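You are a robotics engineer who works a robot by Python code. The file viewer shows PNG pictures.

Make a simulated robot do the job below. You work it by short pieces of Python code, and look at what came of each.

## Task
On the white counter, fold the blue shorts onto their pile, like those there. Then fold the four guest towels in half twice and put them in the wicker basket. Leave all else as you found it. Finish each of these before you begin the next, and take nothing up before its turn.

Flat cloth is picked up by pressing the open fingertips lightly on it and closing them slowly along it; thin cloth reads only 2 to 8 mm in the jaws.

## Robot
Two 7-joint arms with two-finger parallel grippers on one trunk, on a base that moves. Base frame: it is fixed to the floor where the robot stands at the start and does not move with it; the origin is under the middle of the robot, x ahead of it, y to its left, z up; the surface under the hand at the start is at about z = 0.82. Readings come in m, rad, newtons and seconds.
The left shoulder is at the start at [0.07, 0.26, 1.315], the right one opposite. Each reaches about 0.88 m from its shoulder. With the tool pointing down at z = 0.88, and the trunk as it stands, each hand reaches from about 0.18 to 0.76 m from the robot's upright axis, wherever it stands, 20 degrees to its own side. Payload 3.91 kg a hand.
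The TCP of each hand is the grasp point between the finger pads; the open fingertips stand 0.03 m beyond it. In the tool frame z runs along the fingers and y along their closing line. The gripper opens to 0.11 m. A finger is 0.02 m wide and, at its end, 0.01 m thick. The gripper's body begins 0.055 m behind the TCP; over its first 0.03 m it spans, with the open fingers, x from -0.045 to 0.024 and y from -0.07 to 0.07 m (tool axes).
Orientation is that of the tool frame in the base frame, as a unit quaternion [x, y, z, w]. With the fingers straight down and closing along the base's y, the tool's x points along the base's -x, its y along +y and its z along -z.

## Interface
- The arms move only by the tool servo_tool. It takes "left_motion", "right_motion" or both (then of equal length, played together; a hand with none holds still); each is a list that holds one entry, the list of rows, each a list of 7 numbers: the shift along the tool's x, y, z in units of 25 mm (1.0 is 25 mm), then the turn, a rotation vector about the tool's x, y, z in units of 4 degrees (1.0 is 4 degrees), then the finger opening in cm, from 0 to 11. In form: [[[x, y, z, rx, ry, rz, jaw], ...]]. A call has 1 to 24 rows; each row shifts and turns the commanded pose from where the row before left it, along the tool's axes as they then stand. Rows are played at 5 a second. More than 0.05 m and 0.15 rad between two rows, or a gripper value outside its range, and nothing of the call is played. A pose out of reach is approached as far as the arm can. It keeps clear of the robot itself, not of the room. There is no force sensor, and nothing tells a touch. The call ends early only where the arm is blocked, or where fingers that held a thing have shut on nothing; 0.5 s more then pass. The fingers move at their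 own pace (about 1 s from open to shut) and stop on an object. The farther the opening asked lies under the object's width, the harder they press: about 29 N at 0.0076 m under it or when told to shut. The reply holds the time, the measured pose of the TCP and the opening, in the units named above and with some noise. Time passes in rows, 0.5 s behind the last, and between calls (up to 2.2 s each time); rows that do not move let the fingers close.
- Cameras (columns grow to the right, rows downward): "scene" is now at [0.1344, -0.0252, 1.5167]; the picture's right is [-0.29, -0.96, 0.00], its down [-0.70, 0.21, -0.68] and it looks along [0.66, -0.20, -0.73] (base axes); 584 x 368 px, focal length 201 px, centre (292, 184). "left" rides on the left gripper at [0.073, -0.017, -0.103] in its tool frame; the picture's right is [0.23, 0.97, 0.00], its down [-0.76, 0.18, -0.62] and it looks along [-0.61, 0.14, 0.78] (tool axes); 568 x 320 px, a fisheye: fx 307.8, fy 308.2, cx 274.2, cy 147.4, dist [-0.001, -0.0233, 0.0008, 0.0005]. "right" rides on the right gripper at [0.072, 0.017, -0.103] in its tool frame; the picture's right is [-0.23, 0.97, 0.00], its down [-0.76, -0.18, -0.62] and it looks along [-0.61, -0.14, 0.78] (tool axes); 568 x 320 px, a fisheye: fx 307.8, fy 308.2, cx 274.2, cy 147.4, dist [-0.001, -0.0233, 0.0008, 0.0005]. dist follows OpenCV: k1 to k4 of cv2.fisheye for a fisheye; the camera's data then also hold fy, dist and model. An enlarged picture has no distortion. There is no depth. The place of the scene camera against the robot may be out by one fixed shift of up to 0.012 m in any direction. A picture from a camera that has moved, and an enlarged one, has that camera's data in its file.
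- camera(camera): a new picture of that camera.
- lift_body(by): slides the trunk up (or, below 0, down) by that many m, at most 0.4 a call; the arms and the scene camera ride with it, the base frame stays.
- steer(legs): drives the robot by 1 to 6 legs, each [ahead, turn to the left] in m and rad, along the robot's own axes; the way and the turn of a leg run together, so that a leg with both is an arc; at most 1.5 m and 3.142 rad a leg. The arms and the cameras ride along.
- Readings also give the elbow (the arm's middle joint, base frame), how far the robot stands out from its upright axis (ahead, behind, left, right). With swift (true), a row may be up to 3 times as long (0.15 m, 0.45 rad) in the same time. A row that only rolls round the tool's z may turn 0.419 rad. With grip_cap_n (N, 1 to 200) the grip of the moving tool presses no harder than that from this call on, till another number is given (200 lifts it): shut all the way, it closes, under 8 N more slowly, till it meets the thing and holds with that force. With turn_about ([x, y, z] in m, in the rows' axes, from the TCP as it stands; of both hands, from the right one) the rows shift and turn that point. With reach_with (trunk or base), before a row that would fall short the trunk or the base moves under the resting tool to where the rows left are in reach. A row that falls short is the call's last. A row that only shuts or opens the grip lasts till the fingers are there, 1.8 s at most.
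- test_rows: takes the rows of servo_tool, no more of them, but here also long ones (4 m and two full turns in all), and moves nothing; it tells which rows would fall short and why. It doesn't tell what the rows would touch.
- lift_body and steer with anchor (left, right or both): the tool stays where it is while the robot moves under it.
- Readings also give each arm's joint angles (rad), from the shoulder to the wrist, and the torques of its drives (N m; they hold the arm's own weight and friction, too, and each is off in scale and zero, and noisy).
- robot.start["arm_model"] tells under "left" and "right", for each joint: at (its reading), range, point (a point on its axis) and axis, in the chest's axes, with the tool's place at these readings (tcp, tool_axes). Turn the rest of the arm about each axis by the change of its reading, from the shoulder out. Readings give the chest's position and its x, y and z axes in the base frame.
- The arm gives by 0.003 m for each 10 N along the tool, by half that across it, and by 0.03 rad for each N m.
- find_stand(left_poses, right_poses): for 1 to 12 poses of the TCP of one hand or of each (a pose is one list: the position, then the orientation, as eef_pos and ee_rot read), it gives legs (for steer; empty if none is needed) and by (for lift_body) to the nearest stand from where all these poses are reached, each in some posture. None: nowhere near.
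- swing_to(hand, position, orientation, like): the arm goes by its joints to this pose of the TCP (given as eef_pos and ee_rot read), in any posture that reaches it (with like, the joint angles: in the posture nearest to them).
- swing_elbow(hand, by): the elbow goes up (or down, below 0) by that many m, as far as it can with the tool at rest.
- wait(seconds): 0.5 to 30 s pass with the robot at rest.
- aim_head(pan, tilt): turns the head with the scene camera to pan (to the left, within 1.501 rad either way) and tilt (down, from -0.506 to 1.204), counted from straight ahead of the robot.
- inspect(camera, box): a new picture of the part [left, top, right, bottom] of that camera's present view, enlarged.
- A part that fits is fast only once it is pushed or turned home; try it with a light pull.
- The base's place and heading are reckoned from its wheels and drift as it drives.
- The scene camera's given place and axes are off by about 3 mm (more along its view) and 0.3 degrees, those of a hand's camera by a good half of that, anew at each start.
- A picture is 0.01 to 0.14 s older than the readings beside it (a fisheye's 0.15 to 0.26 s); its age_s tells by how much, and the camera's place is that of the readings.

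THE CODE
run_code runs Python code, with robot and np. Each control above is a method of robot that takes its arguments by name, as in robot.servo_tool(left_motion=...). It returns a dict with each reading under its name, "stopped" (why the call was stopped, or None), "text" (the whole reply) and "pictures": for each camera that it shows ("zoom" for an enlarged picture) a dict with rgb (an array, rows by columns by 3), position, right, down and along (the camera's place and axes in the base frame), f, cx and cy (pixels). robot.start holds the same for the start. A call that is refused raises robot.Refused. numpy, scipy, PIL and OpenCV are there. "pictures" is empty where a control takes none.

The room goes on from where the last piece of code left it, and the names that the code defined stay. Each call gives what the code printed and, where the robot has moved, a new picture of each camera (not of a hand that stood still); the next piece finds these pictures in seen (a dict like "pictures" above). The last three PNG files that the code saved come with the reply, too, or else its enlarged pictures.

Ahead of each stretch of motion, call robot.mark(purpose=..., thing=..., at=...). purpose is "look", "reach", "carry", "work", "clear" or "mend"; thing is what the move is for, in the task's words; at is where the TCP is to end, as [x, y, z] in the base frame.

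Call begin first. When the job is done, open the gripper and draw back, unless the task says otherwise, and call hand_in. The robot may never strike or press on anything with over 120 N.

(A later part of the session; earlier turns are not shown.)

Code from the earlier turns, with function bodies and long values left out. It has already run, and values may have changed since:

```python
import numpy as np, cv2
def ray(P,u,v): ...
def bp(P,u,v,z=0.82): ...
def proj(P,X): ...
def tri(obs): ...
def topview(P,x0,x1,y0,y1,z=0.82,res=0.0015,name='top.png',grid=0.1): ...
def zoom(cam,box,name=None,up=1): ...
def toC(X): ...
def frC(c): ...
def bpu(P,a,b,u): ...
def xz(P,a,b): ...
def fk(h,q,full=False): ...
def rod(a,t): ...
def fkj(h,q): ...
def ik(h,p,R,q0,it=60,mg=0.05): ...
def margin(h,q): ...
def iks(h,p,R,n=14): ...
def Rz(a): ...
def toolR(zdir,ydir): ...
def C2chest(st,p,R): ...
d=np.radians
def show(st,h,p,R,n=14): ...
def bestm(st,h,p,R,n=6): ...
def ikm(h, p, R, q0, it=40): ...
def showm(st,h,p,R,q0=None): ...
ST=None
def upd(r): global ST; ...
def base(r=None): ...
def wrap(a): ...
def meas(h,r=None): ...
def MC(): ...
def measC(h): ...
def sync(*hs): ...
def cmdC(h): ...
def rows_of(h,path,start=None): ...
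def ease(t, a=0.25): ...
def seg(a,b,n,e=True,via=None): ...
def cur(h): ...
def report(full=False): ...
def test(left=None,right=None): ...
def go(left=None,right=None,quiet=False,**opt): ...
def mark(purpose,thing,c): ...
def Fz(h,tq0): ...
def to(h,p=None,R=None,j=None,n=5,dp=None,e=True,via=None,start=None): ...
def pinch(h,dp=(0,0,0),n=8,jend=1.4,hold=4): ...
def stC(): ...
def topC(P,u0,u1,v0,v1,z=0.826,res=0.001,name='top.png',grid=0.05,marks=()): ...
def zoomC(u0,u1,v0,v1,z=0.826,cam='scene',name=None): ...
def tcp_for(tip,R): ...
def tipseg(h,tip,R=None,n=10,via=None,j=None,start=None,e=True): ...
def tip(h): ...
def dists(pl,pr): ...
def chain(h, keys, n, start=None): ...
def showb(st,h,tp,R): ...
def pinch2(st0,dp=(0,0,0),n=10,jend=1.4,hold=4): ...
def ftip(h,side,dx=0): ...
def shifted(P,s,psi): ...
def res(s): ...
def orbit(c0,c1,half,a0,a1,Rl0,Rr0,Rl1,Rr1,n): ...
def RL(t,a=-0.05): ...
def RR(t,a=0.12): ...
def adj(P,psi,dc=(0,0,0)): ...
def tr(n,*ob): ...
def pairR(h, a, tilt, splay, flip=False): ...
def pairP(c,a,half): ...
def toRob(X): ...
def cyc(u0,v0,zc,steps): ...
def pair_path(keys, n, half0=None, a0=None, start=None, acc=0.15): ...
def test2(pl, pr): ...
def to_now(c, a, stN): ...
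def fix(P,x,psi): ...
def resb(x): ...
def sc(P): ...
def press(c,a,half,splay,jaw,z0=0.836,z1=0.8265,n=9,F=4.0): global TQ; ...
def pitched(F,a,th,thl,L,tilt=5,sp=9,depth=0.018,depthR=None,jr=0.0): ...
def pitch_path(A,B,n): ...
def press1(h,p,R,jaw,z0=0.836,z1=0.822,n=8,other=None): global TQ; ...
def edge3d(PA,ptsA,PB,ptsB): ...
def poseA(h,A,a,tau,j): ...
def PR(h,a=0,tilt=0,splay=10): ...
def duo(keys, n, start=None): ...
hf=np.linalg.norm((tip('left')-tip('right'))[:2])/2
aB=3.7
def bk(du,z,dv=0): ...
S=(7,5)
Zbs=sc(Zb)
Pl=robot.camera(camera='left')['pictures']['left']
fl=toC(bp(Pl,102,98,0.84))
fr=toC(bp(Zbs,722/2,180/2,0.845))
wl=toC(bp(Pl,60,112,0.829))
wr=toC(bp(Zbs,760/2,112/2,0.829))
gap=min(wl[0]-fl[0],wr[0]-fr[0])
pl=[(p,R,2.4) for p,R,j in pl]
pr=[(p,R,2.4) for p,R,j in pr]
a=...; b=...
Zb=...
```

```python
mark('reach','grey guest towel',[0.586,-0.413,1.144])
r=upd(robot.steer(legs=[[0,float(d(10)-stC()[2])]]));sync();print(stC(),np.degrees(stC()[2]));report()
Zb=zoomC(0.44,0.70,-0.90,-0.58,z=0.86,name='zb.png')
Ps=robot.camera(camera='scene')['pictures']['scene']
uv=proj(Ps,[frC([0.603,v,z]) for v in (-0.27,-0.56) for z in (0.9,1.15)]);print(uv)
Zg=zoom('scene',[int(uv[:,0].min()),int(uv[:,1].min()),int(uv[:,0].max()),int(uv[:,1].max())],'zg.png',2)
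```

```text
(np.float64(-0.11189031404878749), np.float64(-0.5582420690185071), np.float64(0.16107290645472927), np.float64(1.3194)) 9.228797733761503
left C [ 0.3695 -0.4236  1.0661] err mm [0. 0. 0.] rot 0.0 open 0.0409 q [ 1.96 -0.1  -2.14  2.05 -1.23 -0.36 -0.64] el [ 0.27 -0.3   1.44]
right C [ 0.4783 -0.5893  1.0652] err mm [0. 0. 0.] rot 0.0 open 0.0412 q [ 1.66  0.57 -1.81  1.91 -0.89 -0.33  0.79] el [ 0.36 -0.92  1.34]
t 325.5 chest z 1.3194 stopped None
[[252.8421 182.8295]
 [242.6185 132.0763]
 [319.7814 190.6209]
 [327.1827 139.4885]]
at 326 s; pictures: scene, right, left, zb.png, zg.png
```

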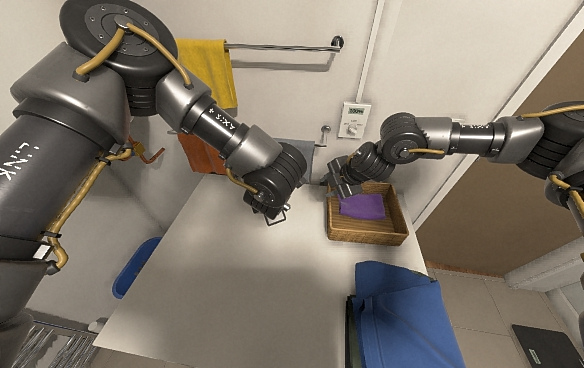

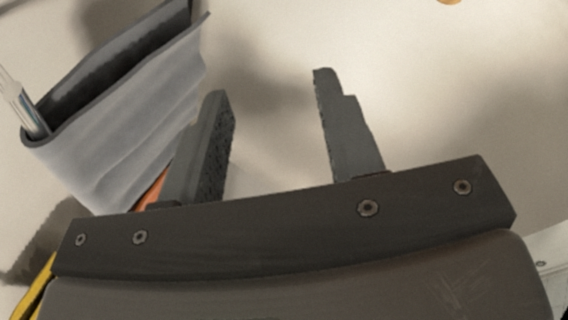

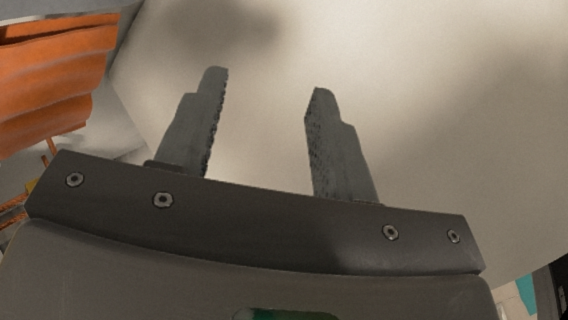

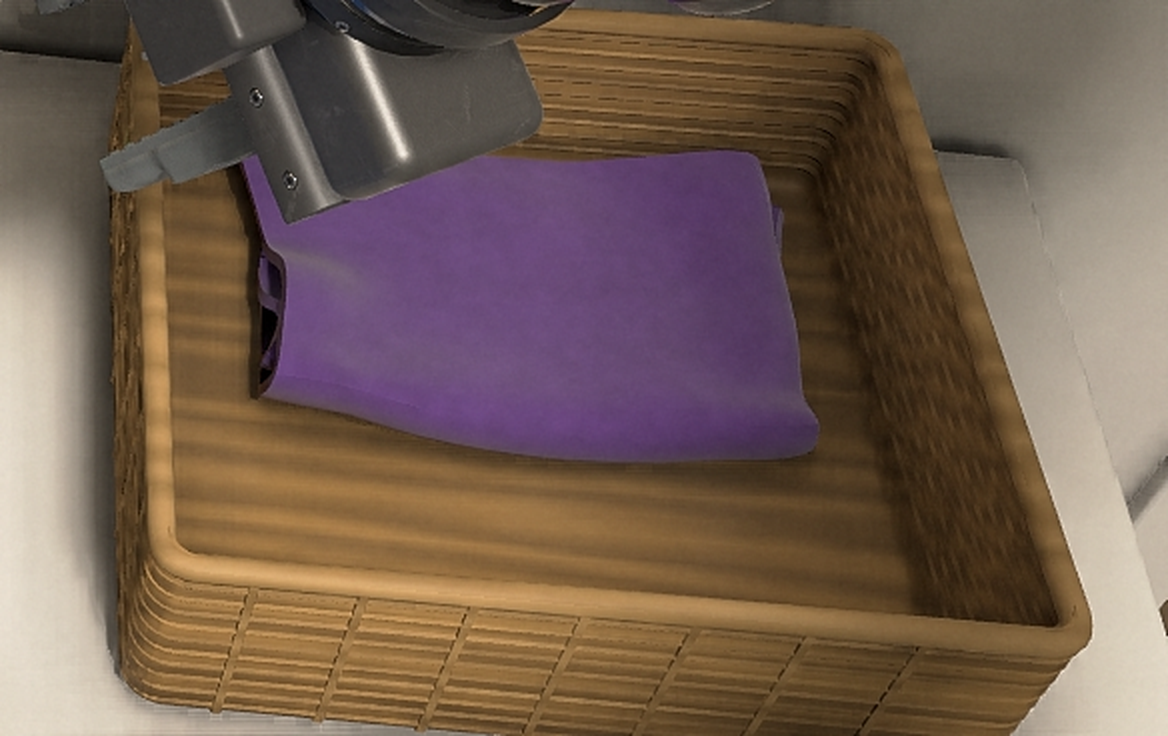

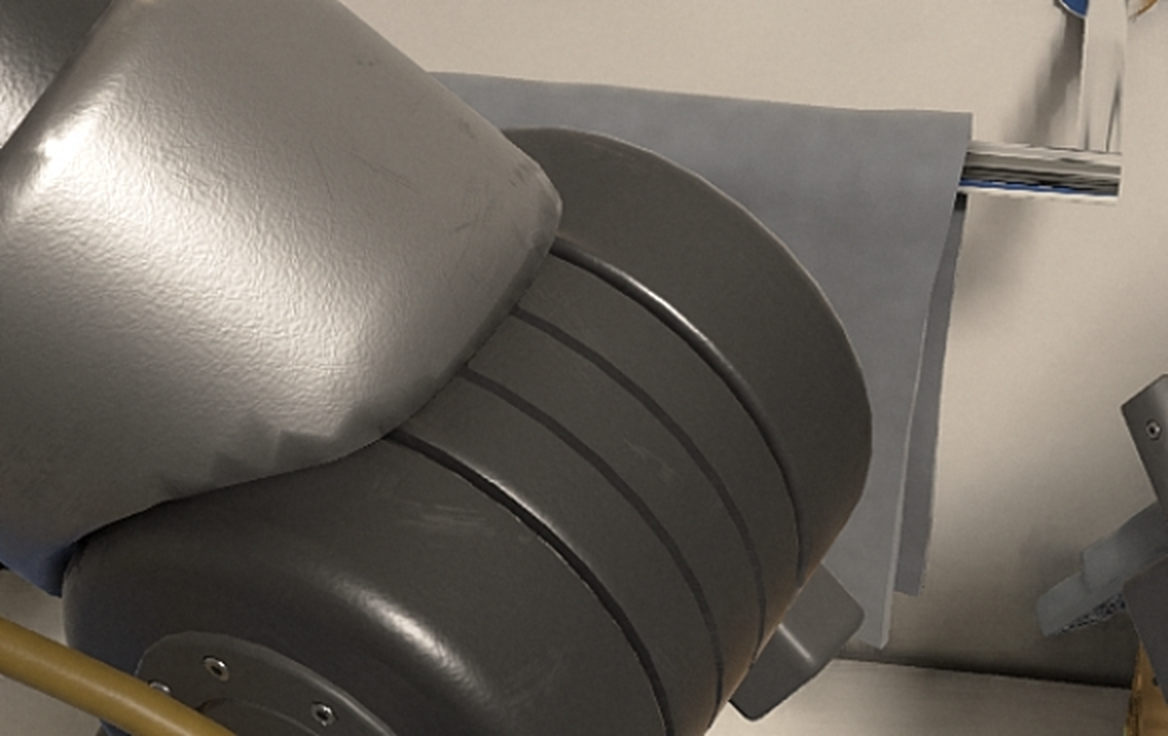

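```python
RL=np.array([0.603,-0.413,1.120]);tlG=20
zx=np.array([np.sin(d(tlG)),0,-np.cos(d(tlG))])
pre=RL-0.05*zx
pl,pr=duo([([0.50,-0.44,1.15],4,0.096,26,(8,8),4.6,.14),(pre,0,0.096,tlG,(8,8),4.6,.09)],12)
a,b=duo([(RL+0.004*zx,0,0.096,tlG,(8,8),4.6,.05),(RL-0.06*zx,0,0.096,tlG,(8,8),4.6,.05),([0.50,-0.42,1.24],0,0.099,15,(8,8),0,.1),([0.36,-0.43,1.17],0,0.099,5,(8,8),0,.1),([0.26,-0.44,1.02],0,0.099,0,(8,8),0,.1)],12,start=(pl[-1],pr[-1]))
if test2(pl+a,pr+b):
    go(pl,pr)
    Z7=zoom('left',[150,0,400,190],'z7.png',2);Z8=zoom('right',[150,0,400,190],'z8.png',2)
    Zg=zoom('scene',[232,110,340,192],'zg.png',2)
```

```text
every row is in reach
left C [ 0.576  -0.3103  1.1942] err mm [ 0.2  2.5 -0.7] rot 0.4 open 0.0467 q [ 2.    0.18 -2.17  1.11 -0.9   0.45 -2.24] el [ 0.25 -0.19  1.46]
right C [ 0.5757 -0.5119  1.1952] err mm [-0.   1.3  0.3] rot 0.1 open 0.0443 q [ 1.92  0.08 -1.85  1.13 -1.23  0.15  1.23] el [ 0.35 -0.74  1.44]
t 329.1 chest z 1.3191 stopped None
at 329 s; pictures: scene, right, left, z7.png, z8.png, zg.png
```

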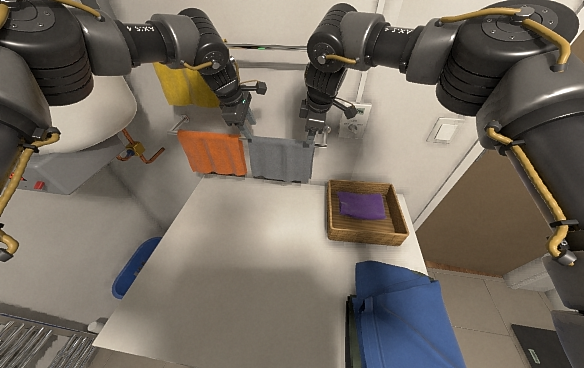

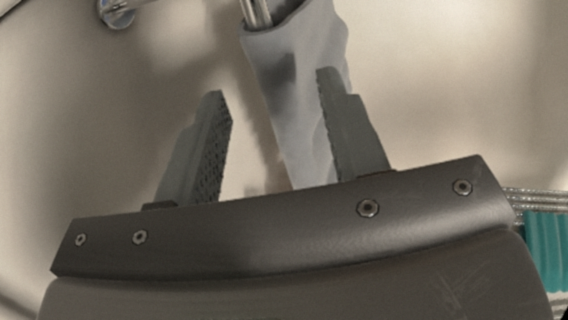

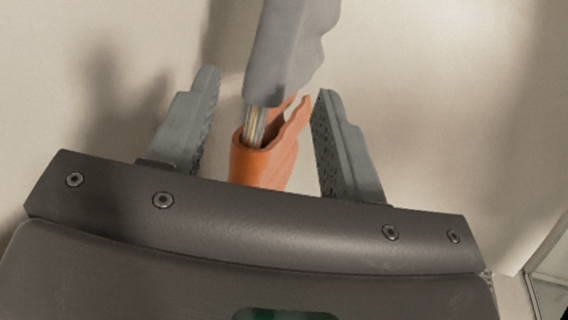

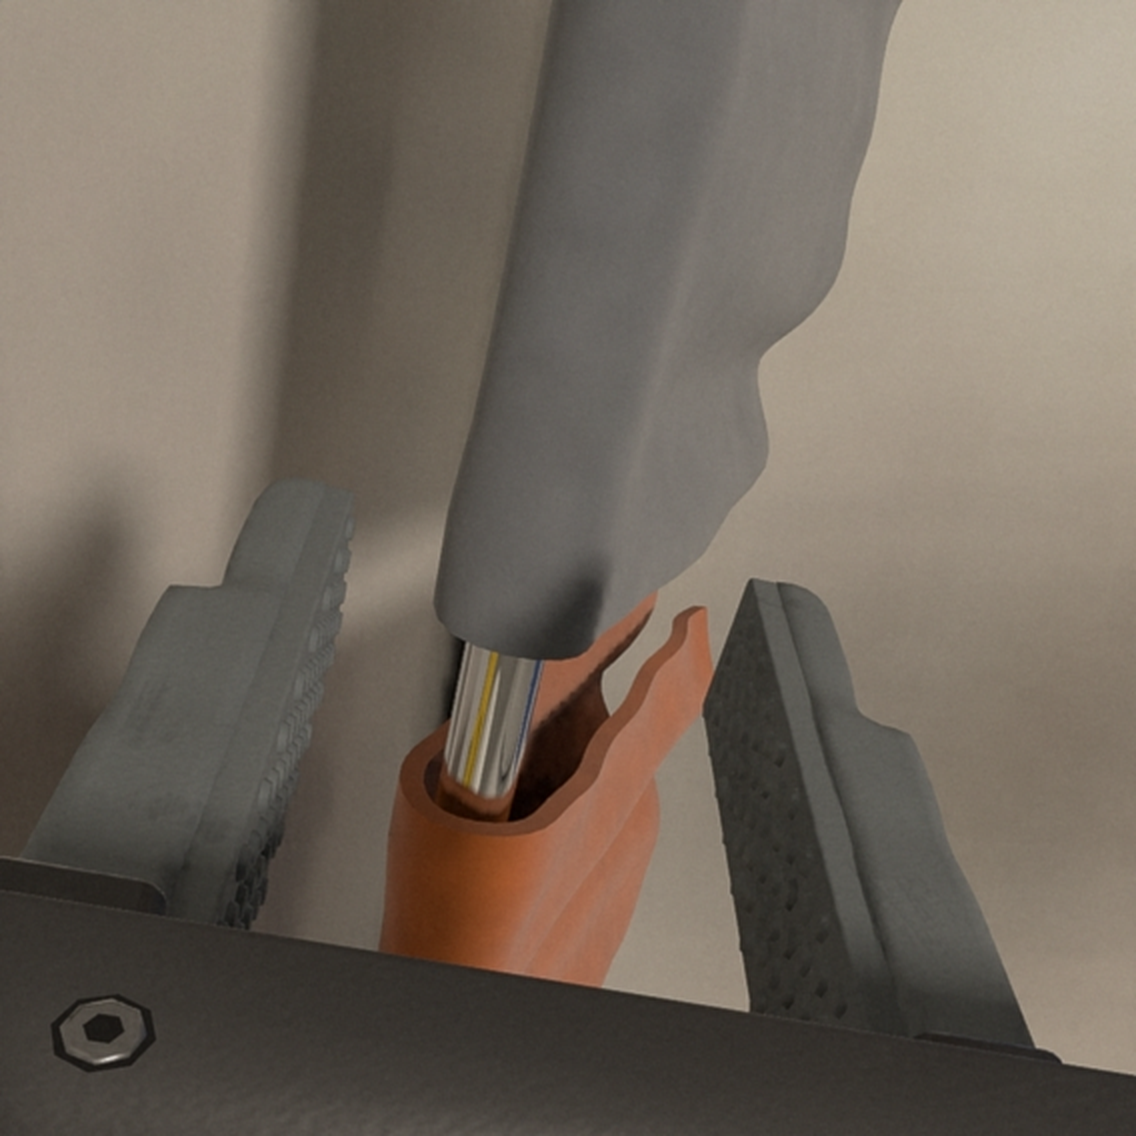

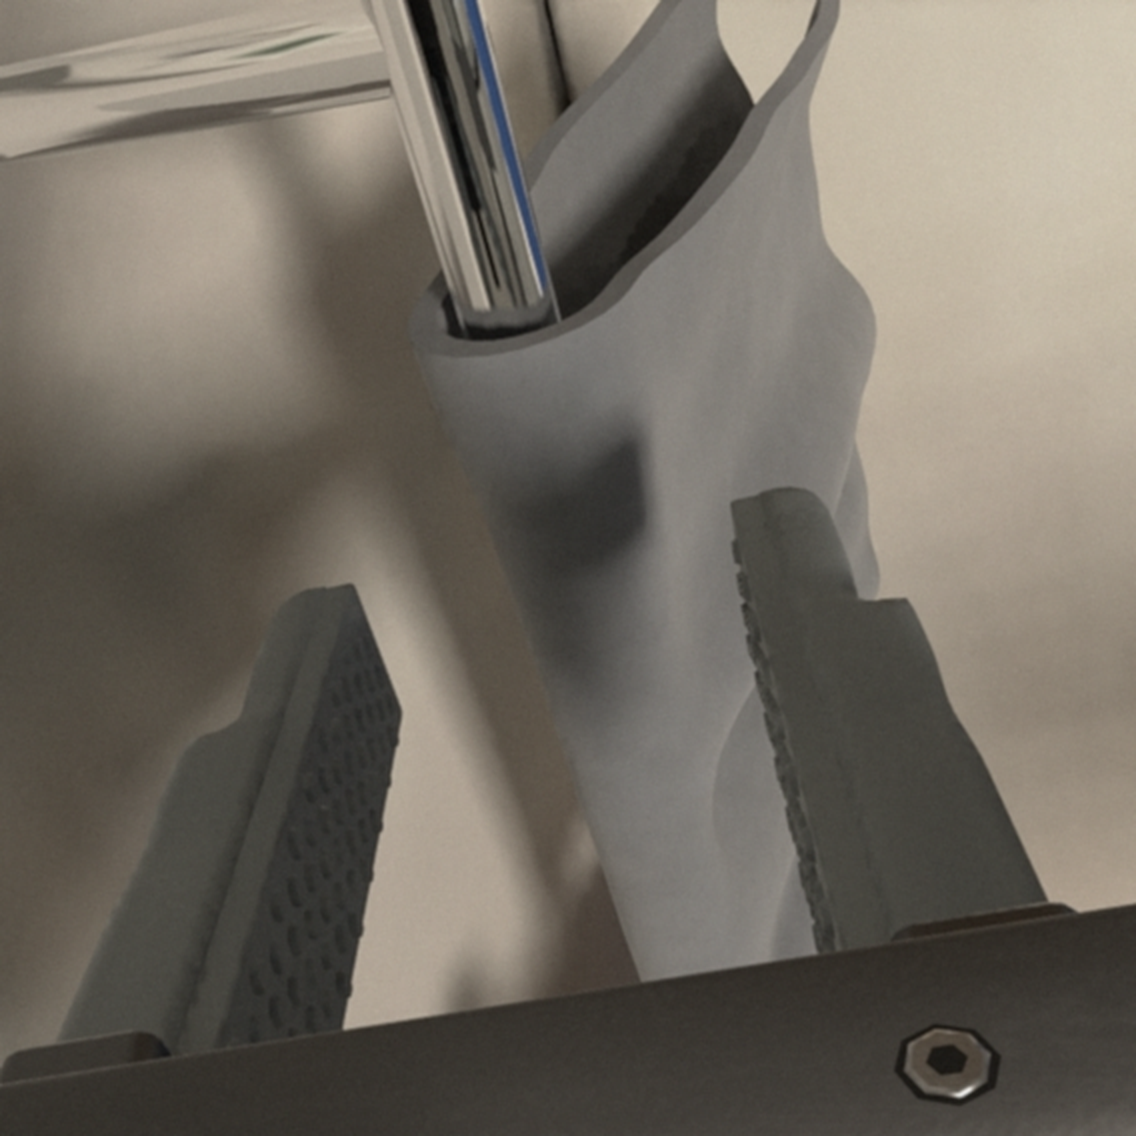

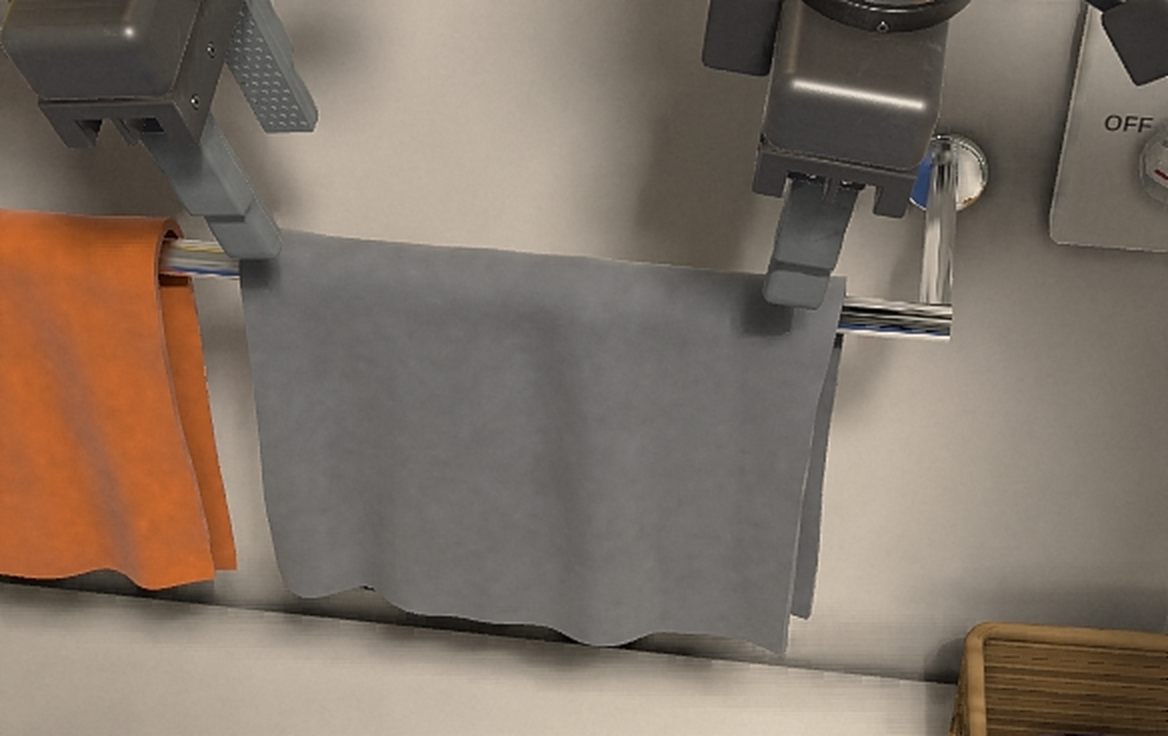

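```python
Zgs=sc(Zg)
def rail_fit(Ph,hp,Psn,sp):
    # plane through the hand camera and the rail's image line, cut by the scene ray
    o=np.array(Ph['position']);n=np.cross(ray(Ph,hp[0][0]/2,hp[0][1]/2),ray(Ph,hp[1][0]/2,hp[1][1]/2))
    o2=np.array(Psn['position']);dd=ray(Psn,sp[0]/2,sp[1]/2);return toC(o2+dd*((o-o2)@n)/(dd@n))
print('rail L',rail_fit(Z7,[(503,655),(480,785)],Zgs,(205,258)),'rail R',rail_fit(Z8,[(428,0),(503,300)],Zgs,(880,317)))
print(toC(bp(Z7,503/2,655/2,1.12)),toC(bp(Z8,503/2,300/2,1.12)))
print('ends',toC(bp(Z7,505/2,652/2,1.133)),toC(bp(Z8,470/2,352/2,1.133)),bpu(Zgs,241/2,270/2,0.593),bpu(Zgs,840/2,315/2,0.593))
```

```text
rail L [ 0.6057 -0.2756  1.1189] rail R [ 0.6071 -0.542   1.1191]
[ 0.6058 -0.2871  1.12  ] [ 0.607 -0.527  1.12 ]
ends [ 0.6019 -0.2934  1.133 ] [ 0.6074 -0.5261  1.133 ] [ 0.593  -0.2951  1.1238] [ 0.593  -0.5271  1.1283]
at 329 s; pictures: none, as the robot has not moved
```

```python
def rail_pick(RL,tl,a=0.0,half=0.096):
    zx=Rz(d(a))@np.array([np.sin(d(tl)),0,-np.cos(d(tl))])
    pl,pr=duo([(RL+0.004*zx,a,half,tl,(8,8),4.4,.05)],5)
    go(pl,pr,quiet=True)
    c=[cur('left'),cur('right')]
    go([(c[0][0],c[0][1],0.0)]*2,[(c[1][0],c[1][1],0.0)]*2,quiet=True,grip_cap_n=7);print('on rail',ST['left_opening'],ST['right_opening'])
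    go(to('left',dp=-0.026*zx,n=12),to('right',dp=-0.026*zx,n=12),quiet=True);print('off rail',ST['left_opening'],ST['right_opening'],ST['stopped'])
    report()
RL=np.array([0.6065,-0.4115,1.119])
mark('reach','grey guest towel',RL-0.026*zx)
rail_pick(RL,tlG)
Z7=zoom('left',[150,0,400,190],'z7.png',2);Z8=zoom('right',[150,0,400,190],'z8.png',2)
```

```text
on rail 0.0207 0.0201
off rail 0.0144 0.0068 None
left C [ 0.5892 -0.3081  1.1667] err mm [ 0.3  3.2 -0.9] rot 0.4 open 0.0144 q [ 1.95  0.15 -2.2   1.03 -0.87  0.46 -2.27] el [ 0.26 -0.2   1.44]
right C [ 0.5888 -0.5099  1.1677] err mm [-0.   1.8  0.1] rot 0.2 open 0.0068 q [ 1.88  0.06 -1.9   1.07 -1.18  0.14  1.2 ] el [ 0.36 -0.74  1.42]
t 335.7 chest z 1.3193 stopped None
at 336 s; pictures: scene, right, left, z7.png, z8.png
```

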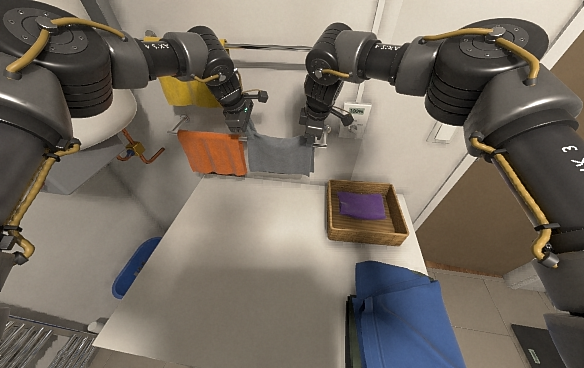

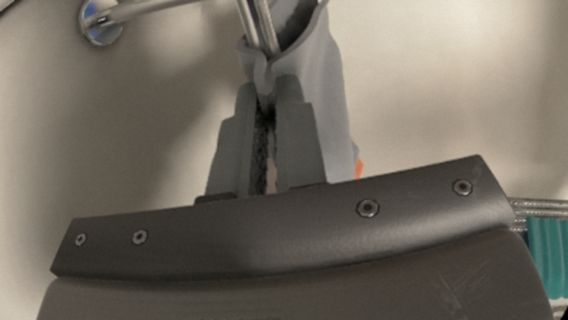

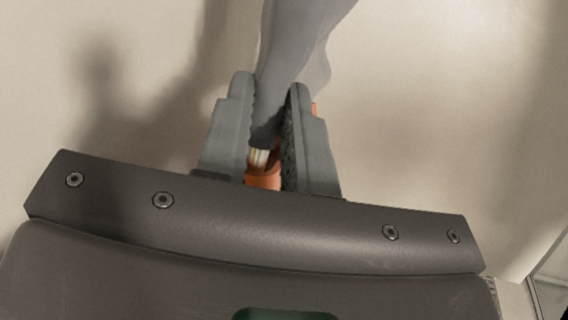

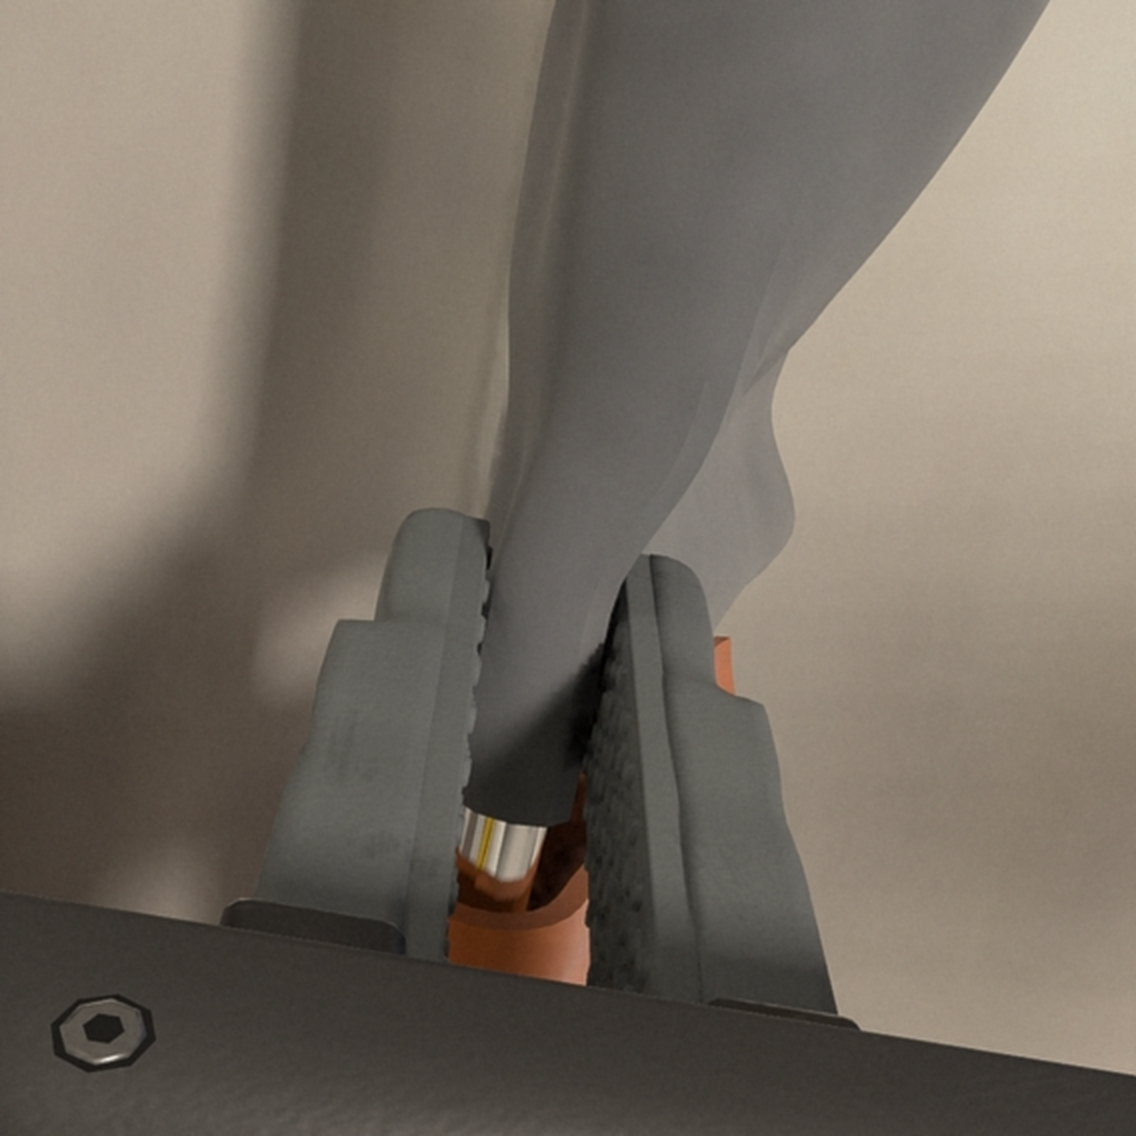

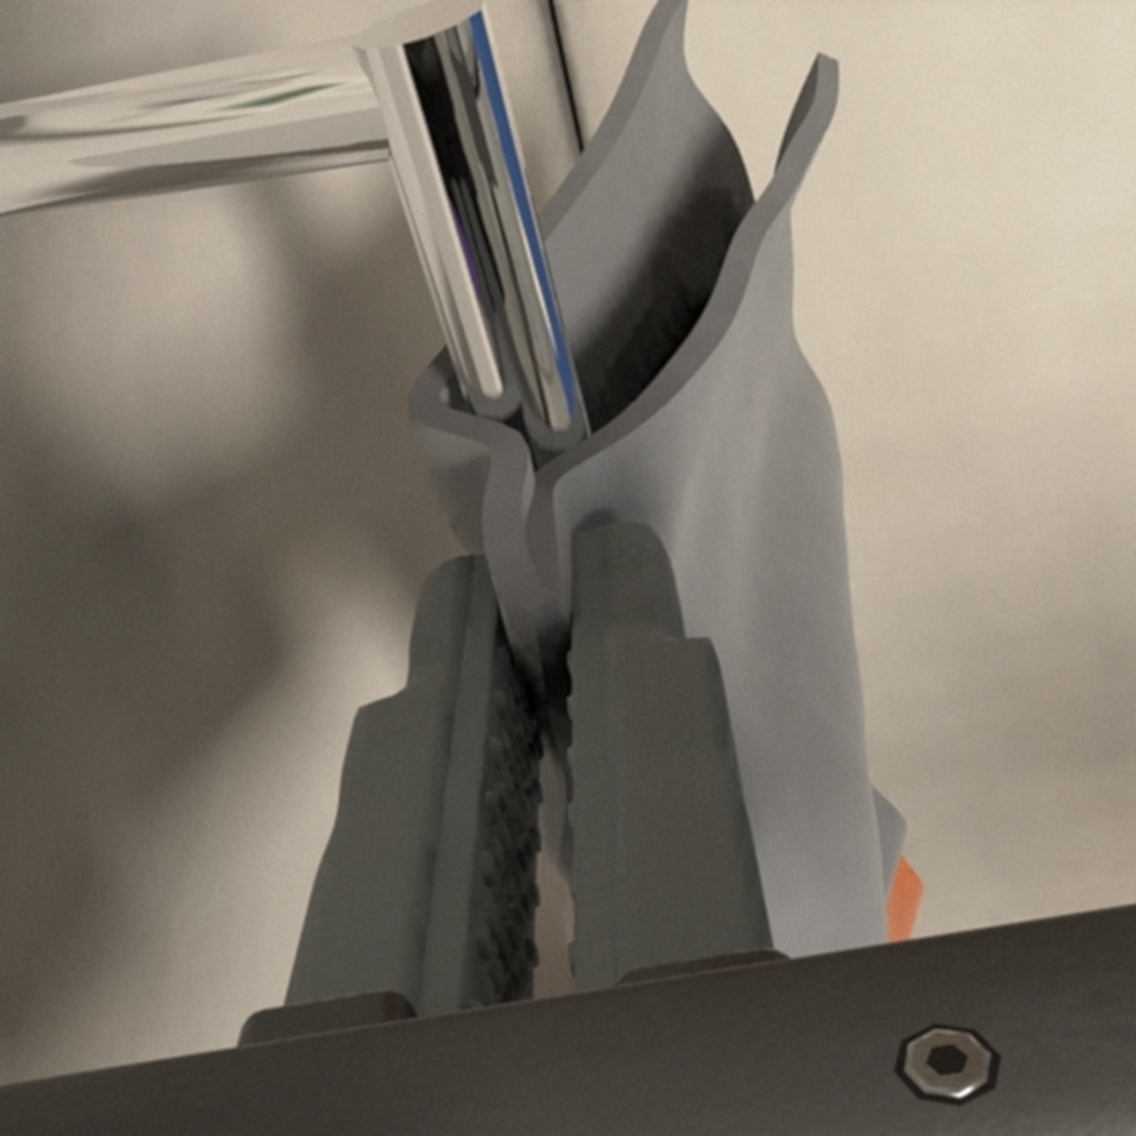

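```python
c=[cur('left'),cur('right')]
go([c[0]]*2,[c[1]]*2,quiet=True,grip_cap_n=200);print(ST['left_opening'],ST['right_opening'])
S8=(8,8);hg=0.099;vg=-0.44
mark('carry','grey guest towel',[0.245,vg,1.05])
pl,pr=duo([([0.578,-0.413,1.20],0,hg,20,S8,0,.065),([0.505,-0.418,1.245],0,hg,18,S8,0,.085),([0.41,-0.425,1.225],0,hg,12,S8,0,.10),([0.31,-0.435,1.13],0,hg,6,S8,0,.13),([0.245,vg,1.025],0,hg,0,S8,0,.13)],24)
layk=lambda v,a=0:[([0.262,v,0.992],a,hg,-3,S8,0,.04),([0.31,v,0.955],a,hg,-8,S8,0,.06),([0.37,v,0.90],a,hg,-15,S8,0,.08),([0.415,v,0.857],a,hg,-22,S8,0,.062),([0.43,v,0.839],a,hg,-24,S8,0,.028)]
a,b=duo(layk(vg),17,start=(pl[-1],pr[-1]))
if max(ST['left_opening'],ST['right_opening'])<0.009 and min(ST['left_opening'],ST['right_opening'])>0.003 and test2(pl+a,pr+b):
    go(pl,pr)
    Z4=zoomC(0.15,0.40,-0.62,-0.26,z=0.92,name='z4.png');Z8=zoom('right',[150,0,400,190],'z8.png',2)
```

```text
0.0106 0.0068
at 337 s; pictures: scene, left
```

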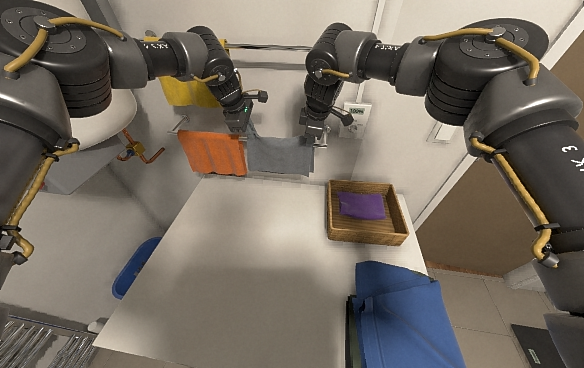

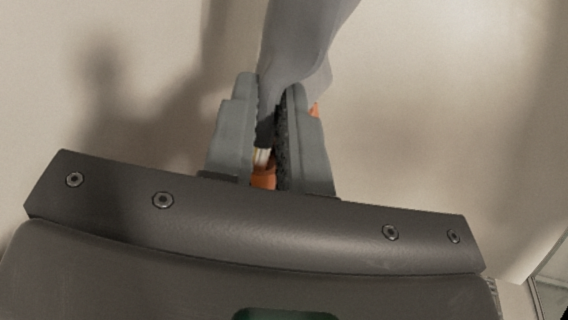

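```python
Z7=zoom('left',[190,30,350,190],'z7.png',2)
Zg=zoom('scene',[228,112,280,160],'zg.png',2)
r=robot.camera(camera='left');print(r['text'][:300])
```

```text
taken
at 337 s; pictures: z7.png, zg.png
```

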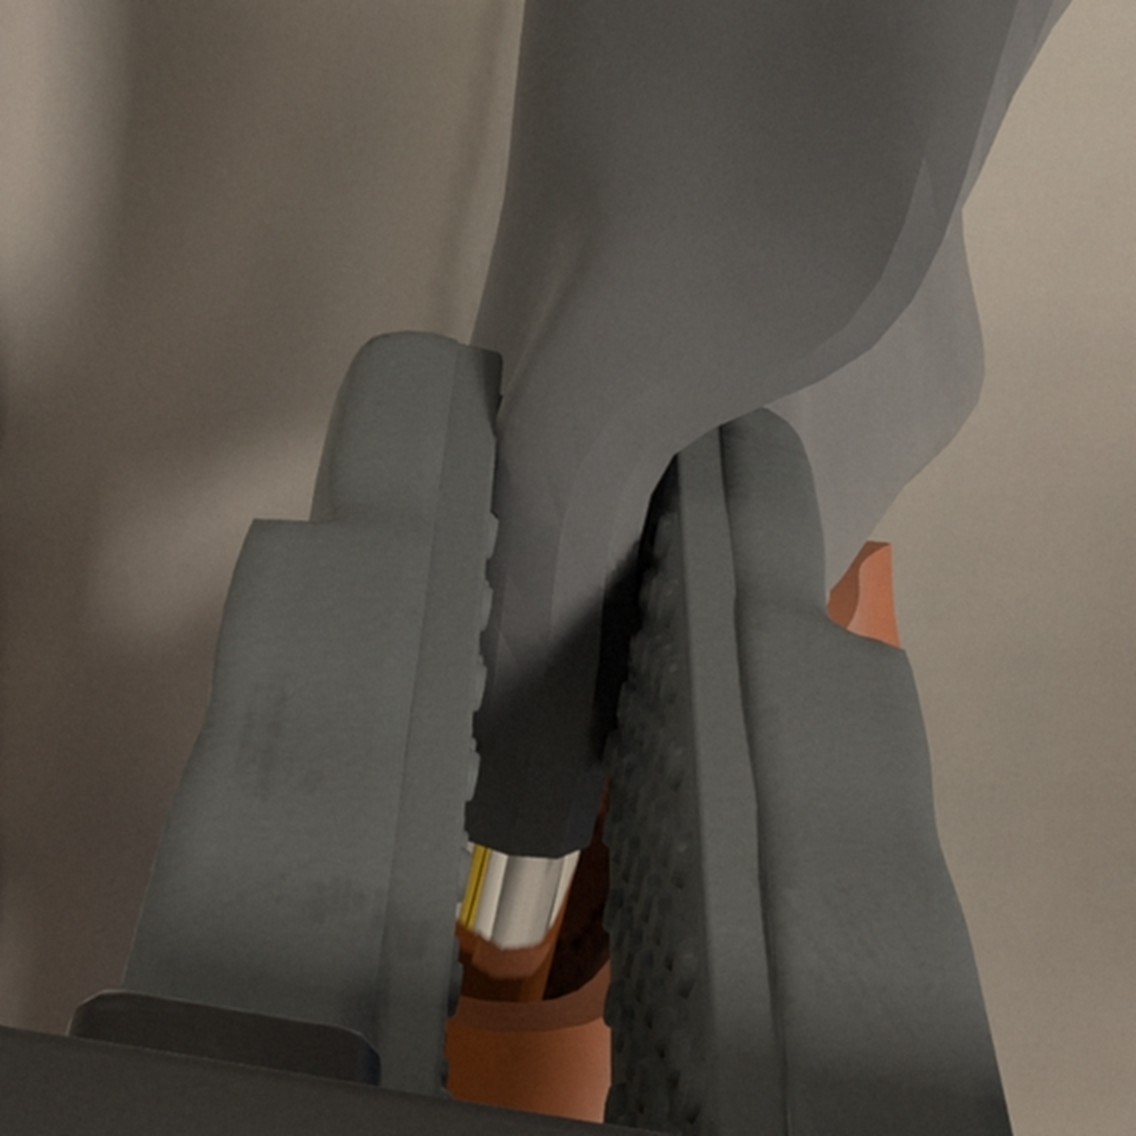

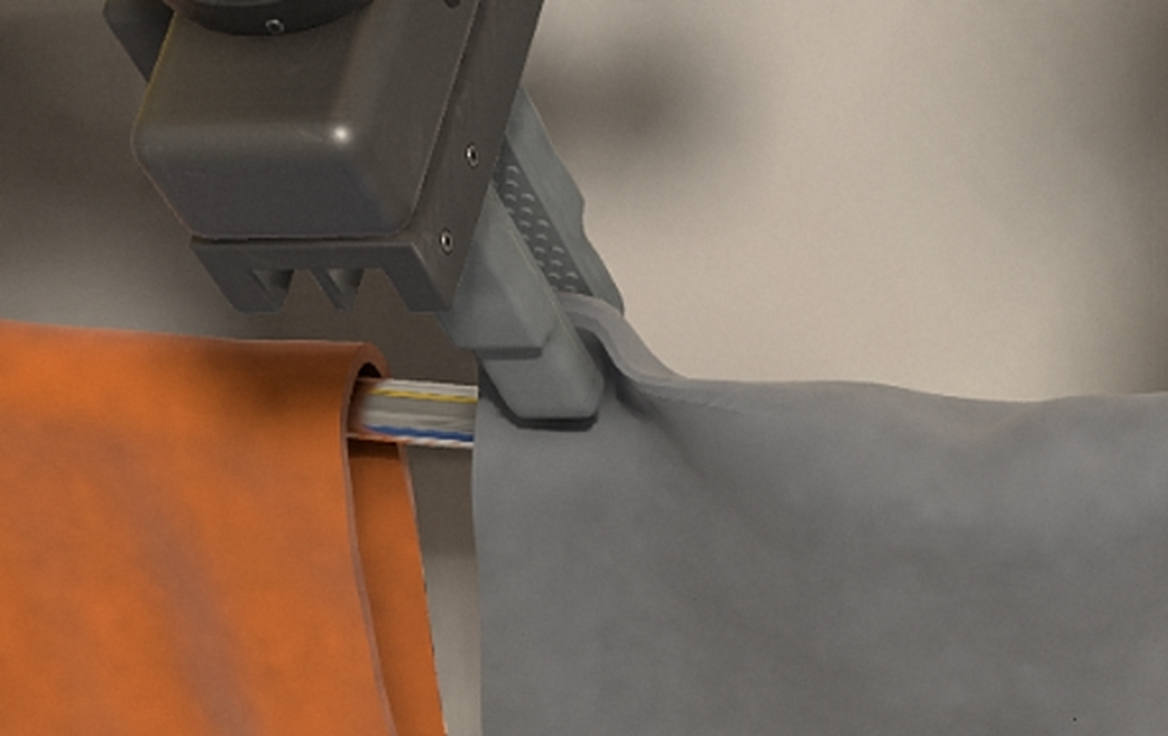

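```python
if test2(pl+a,pr+b):
    go(pl,pr)
    Z4=zoomC(0.15,0.40,-0.62,-0.26,z=0.92,name='z4.png');Z8=zoom('right',[150,0,400,190],'z8.png',2);Z7=zoom('left',[150,0,400,190],'z7.png',2)
```

```text
left hand would fall short: row 23, 24 (row 23: joint 3 at its end (1 is at the shoulder); short by 0.003 m and 0.0 rad; another posture of the arm reaches the last pose; with reach_with the robot looks for a place from which the rows are in reach)
at 337 s; pictures: scene
```

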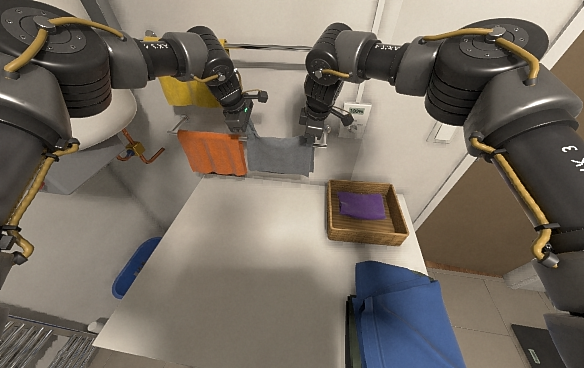

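```python
layk=lambda v,a=0,u0=0.0:[([0.255+u0,v,0.992],a,hg,-2,S8,0,.04),([0.303+u0,v,0.955],a,hg,-6,S8,0,.06),([0.363+u0,v,0.90],a,hg,-11,S8,0,.08),([0.408+u0,v,0.857],a,hg,-15,S8,0,.062),([0.423+u0,v,0.839],a,hg,-16,S8,0,.028)]
pl,pr=duo([([0.578,-0.413,1.20],0,hg,20,S8,0,.065),([0.505,-0.418,1.245],0,hg,18,S8,0,.085),([0.41,-0.425,1.225],0,hg,12,S8,0,.10),([0.31,-0.435,1.13],0,hg,6,S8,0,.13),([0.24,vg,1.025],0,hg,0,S8,0,.13)],24)
a,b=duo(layk(vg),17,start=(pl[-1],pr[-1]))
if test2(pl+a,pr+b):
    go(pl,pr)
    Z4=zoomC(0.15,0.40,-0.62,-0.26,z=0.92,name='z4.png');Z8=zoom('right',[150,0,400,190],'z8.png',2);Z7=zoom('left',[150,0,400,190],'z7.png',2)
```

```text
every row is in reach
left C [ 0.2403 -0.3347  1.0548] err mm [0.3 2.1 0.1] rot 0.2 open 0.0104 q [ 1.93  0.47 -2.1   2.34 -0.96 -0.02 -1.52] el [ 0.22 -0.09  1.43]
right C [ 0.2397 -0.5411  1.0546] err mm [-0.3  2.  -0.1] rot 0.2 open 0.0068 q [ 1.82  0.11 -1.88  2.29 -1.1  -0.08  2.3 ] el [ 0.37 -0.76  1.4 ]
t 342.3 chest z 1.3187 stopped None
at 344 s; pictures: scene, right, left, z4.png, z8.png, z7.png
```

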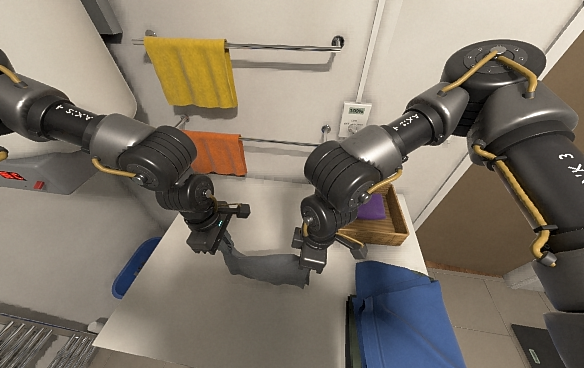

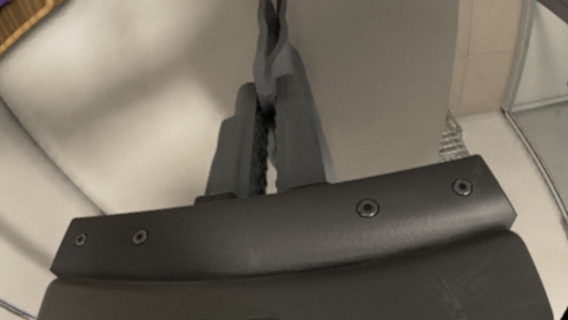

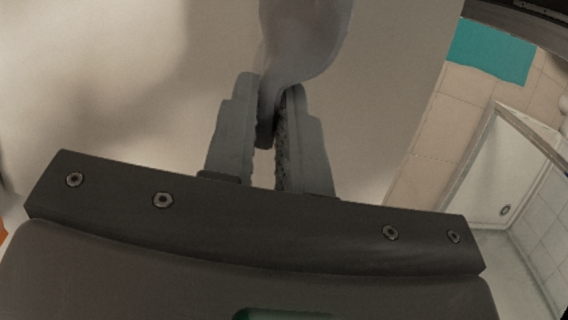

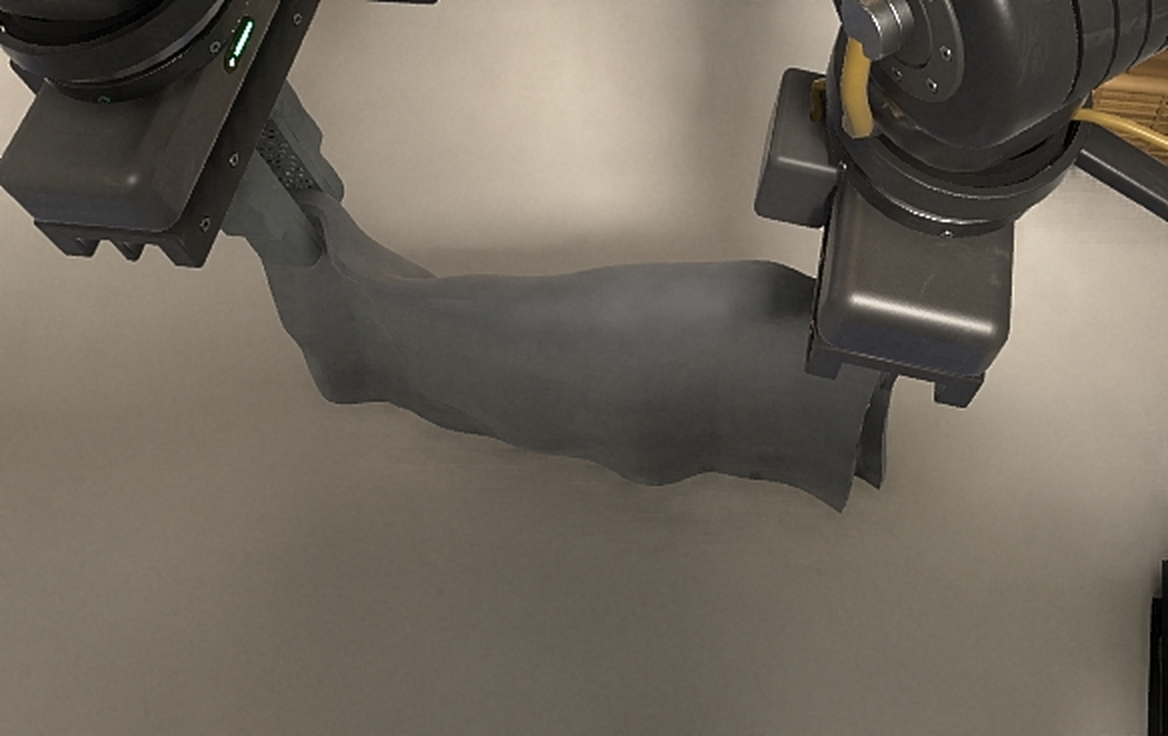

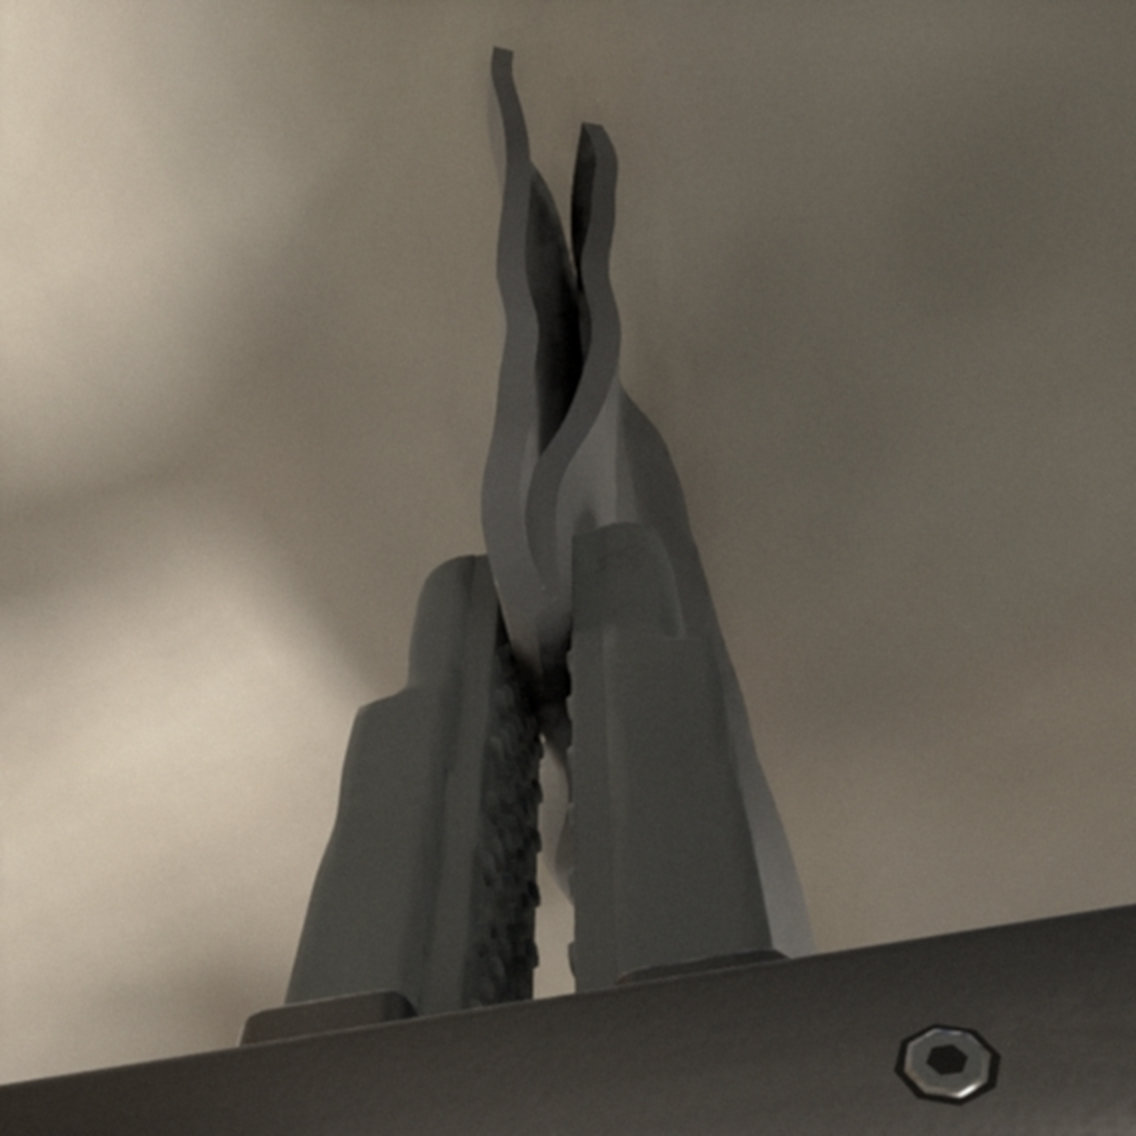

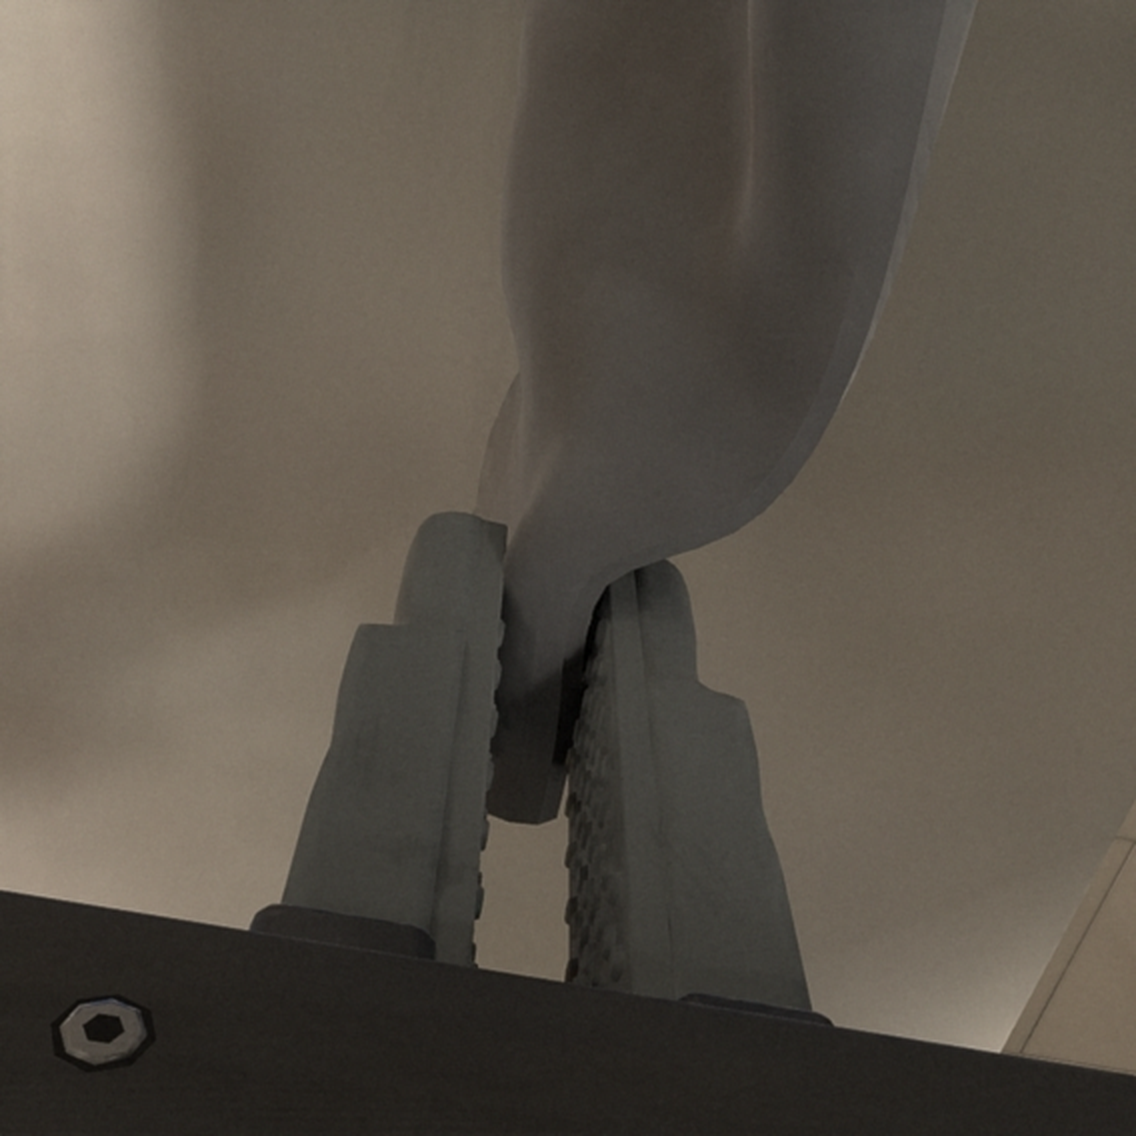

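```python
hg=0.1035
mark('work','grey guest towel',[0.431,vg,0.868])
a,b=duo(layk(vg),17)
if test2(a,b):
    go(a,b)
    Z4=zoomC(0.2,0.5,-0.62,-0.26,z=0.83,name='z4.png')
    topC(sc(Z4),0.15,0.55,-0.62,-0.25,z=0.826,res=0.0005,name='top.png');
```

```text
every row is in reach
left C [ 0.4312 -0.3304  0.8674] err mm [ 0.   1.9 -0.2] rot 0.4 open 0.0086 q [ 1.43  0.01 -2.3   0.82 -1.    0.65 -2.35] el [ 0.29 -0.25  1.25]
right C [ 0.4315 -0.5462  0.8679] err mm [0.3 1.5 0.3] rot 0.3 open 0.0067 q [ 1.43  0.07 -2.14  1.09 -0.93  0.43  1.29] el [ 0.37 -0.74  1.25]
t 347.6 chest z 1.3197 stopped None
at 348 s; pictures: scene, right, left, z4.png, top.png
```

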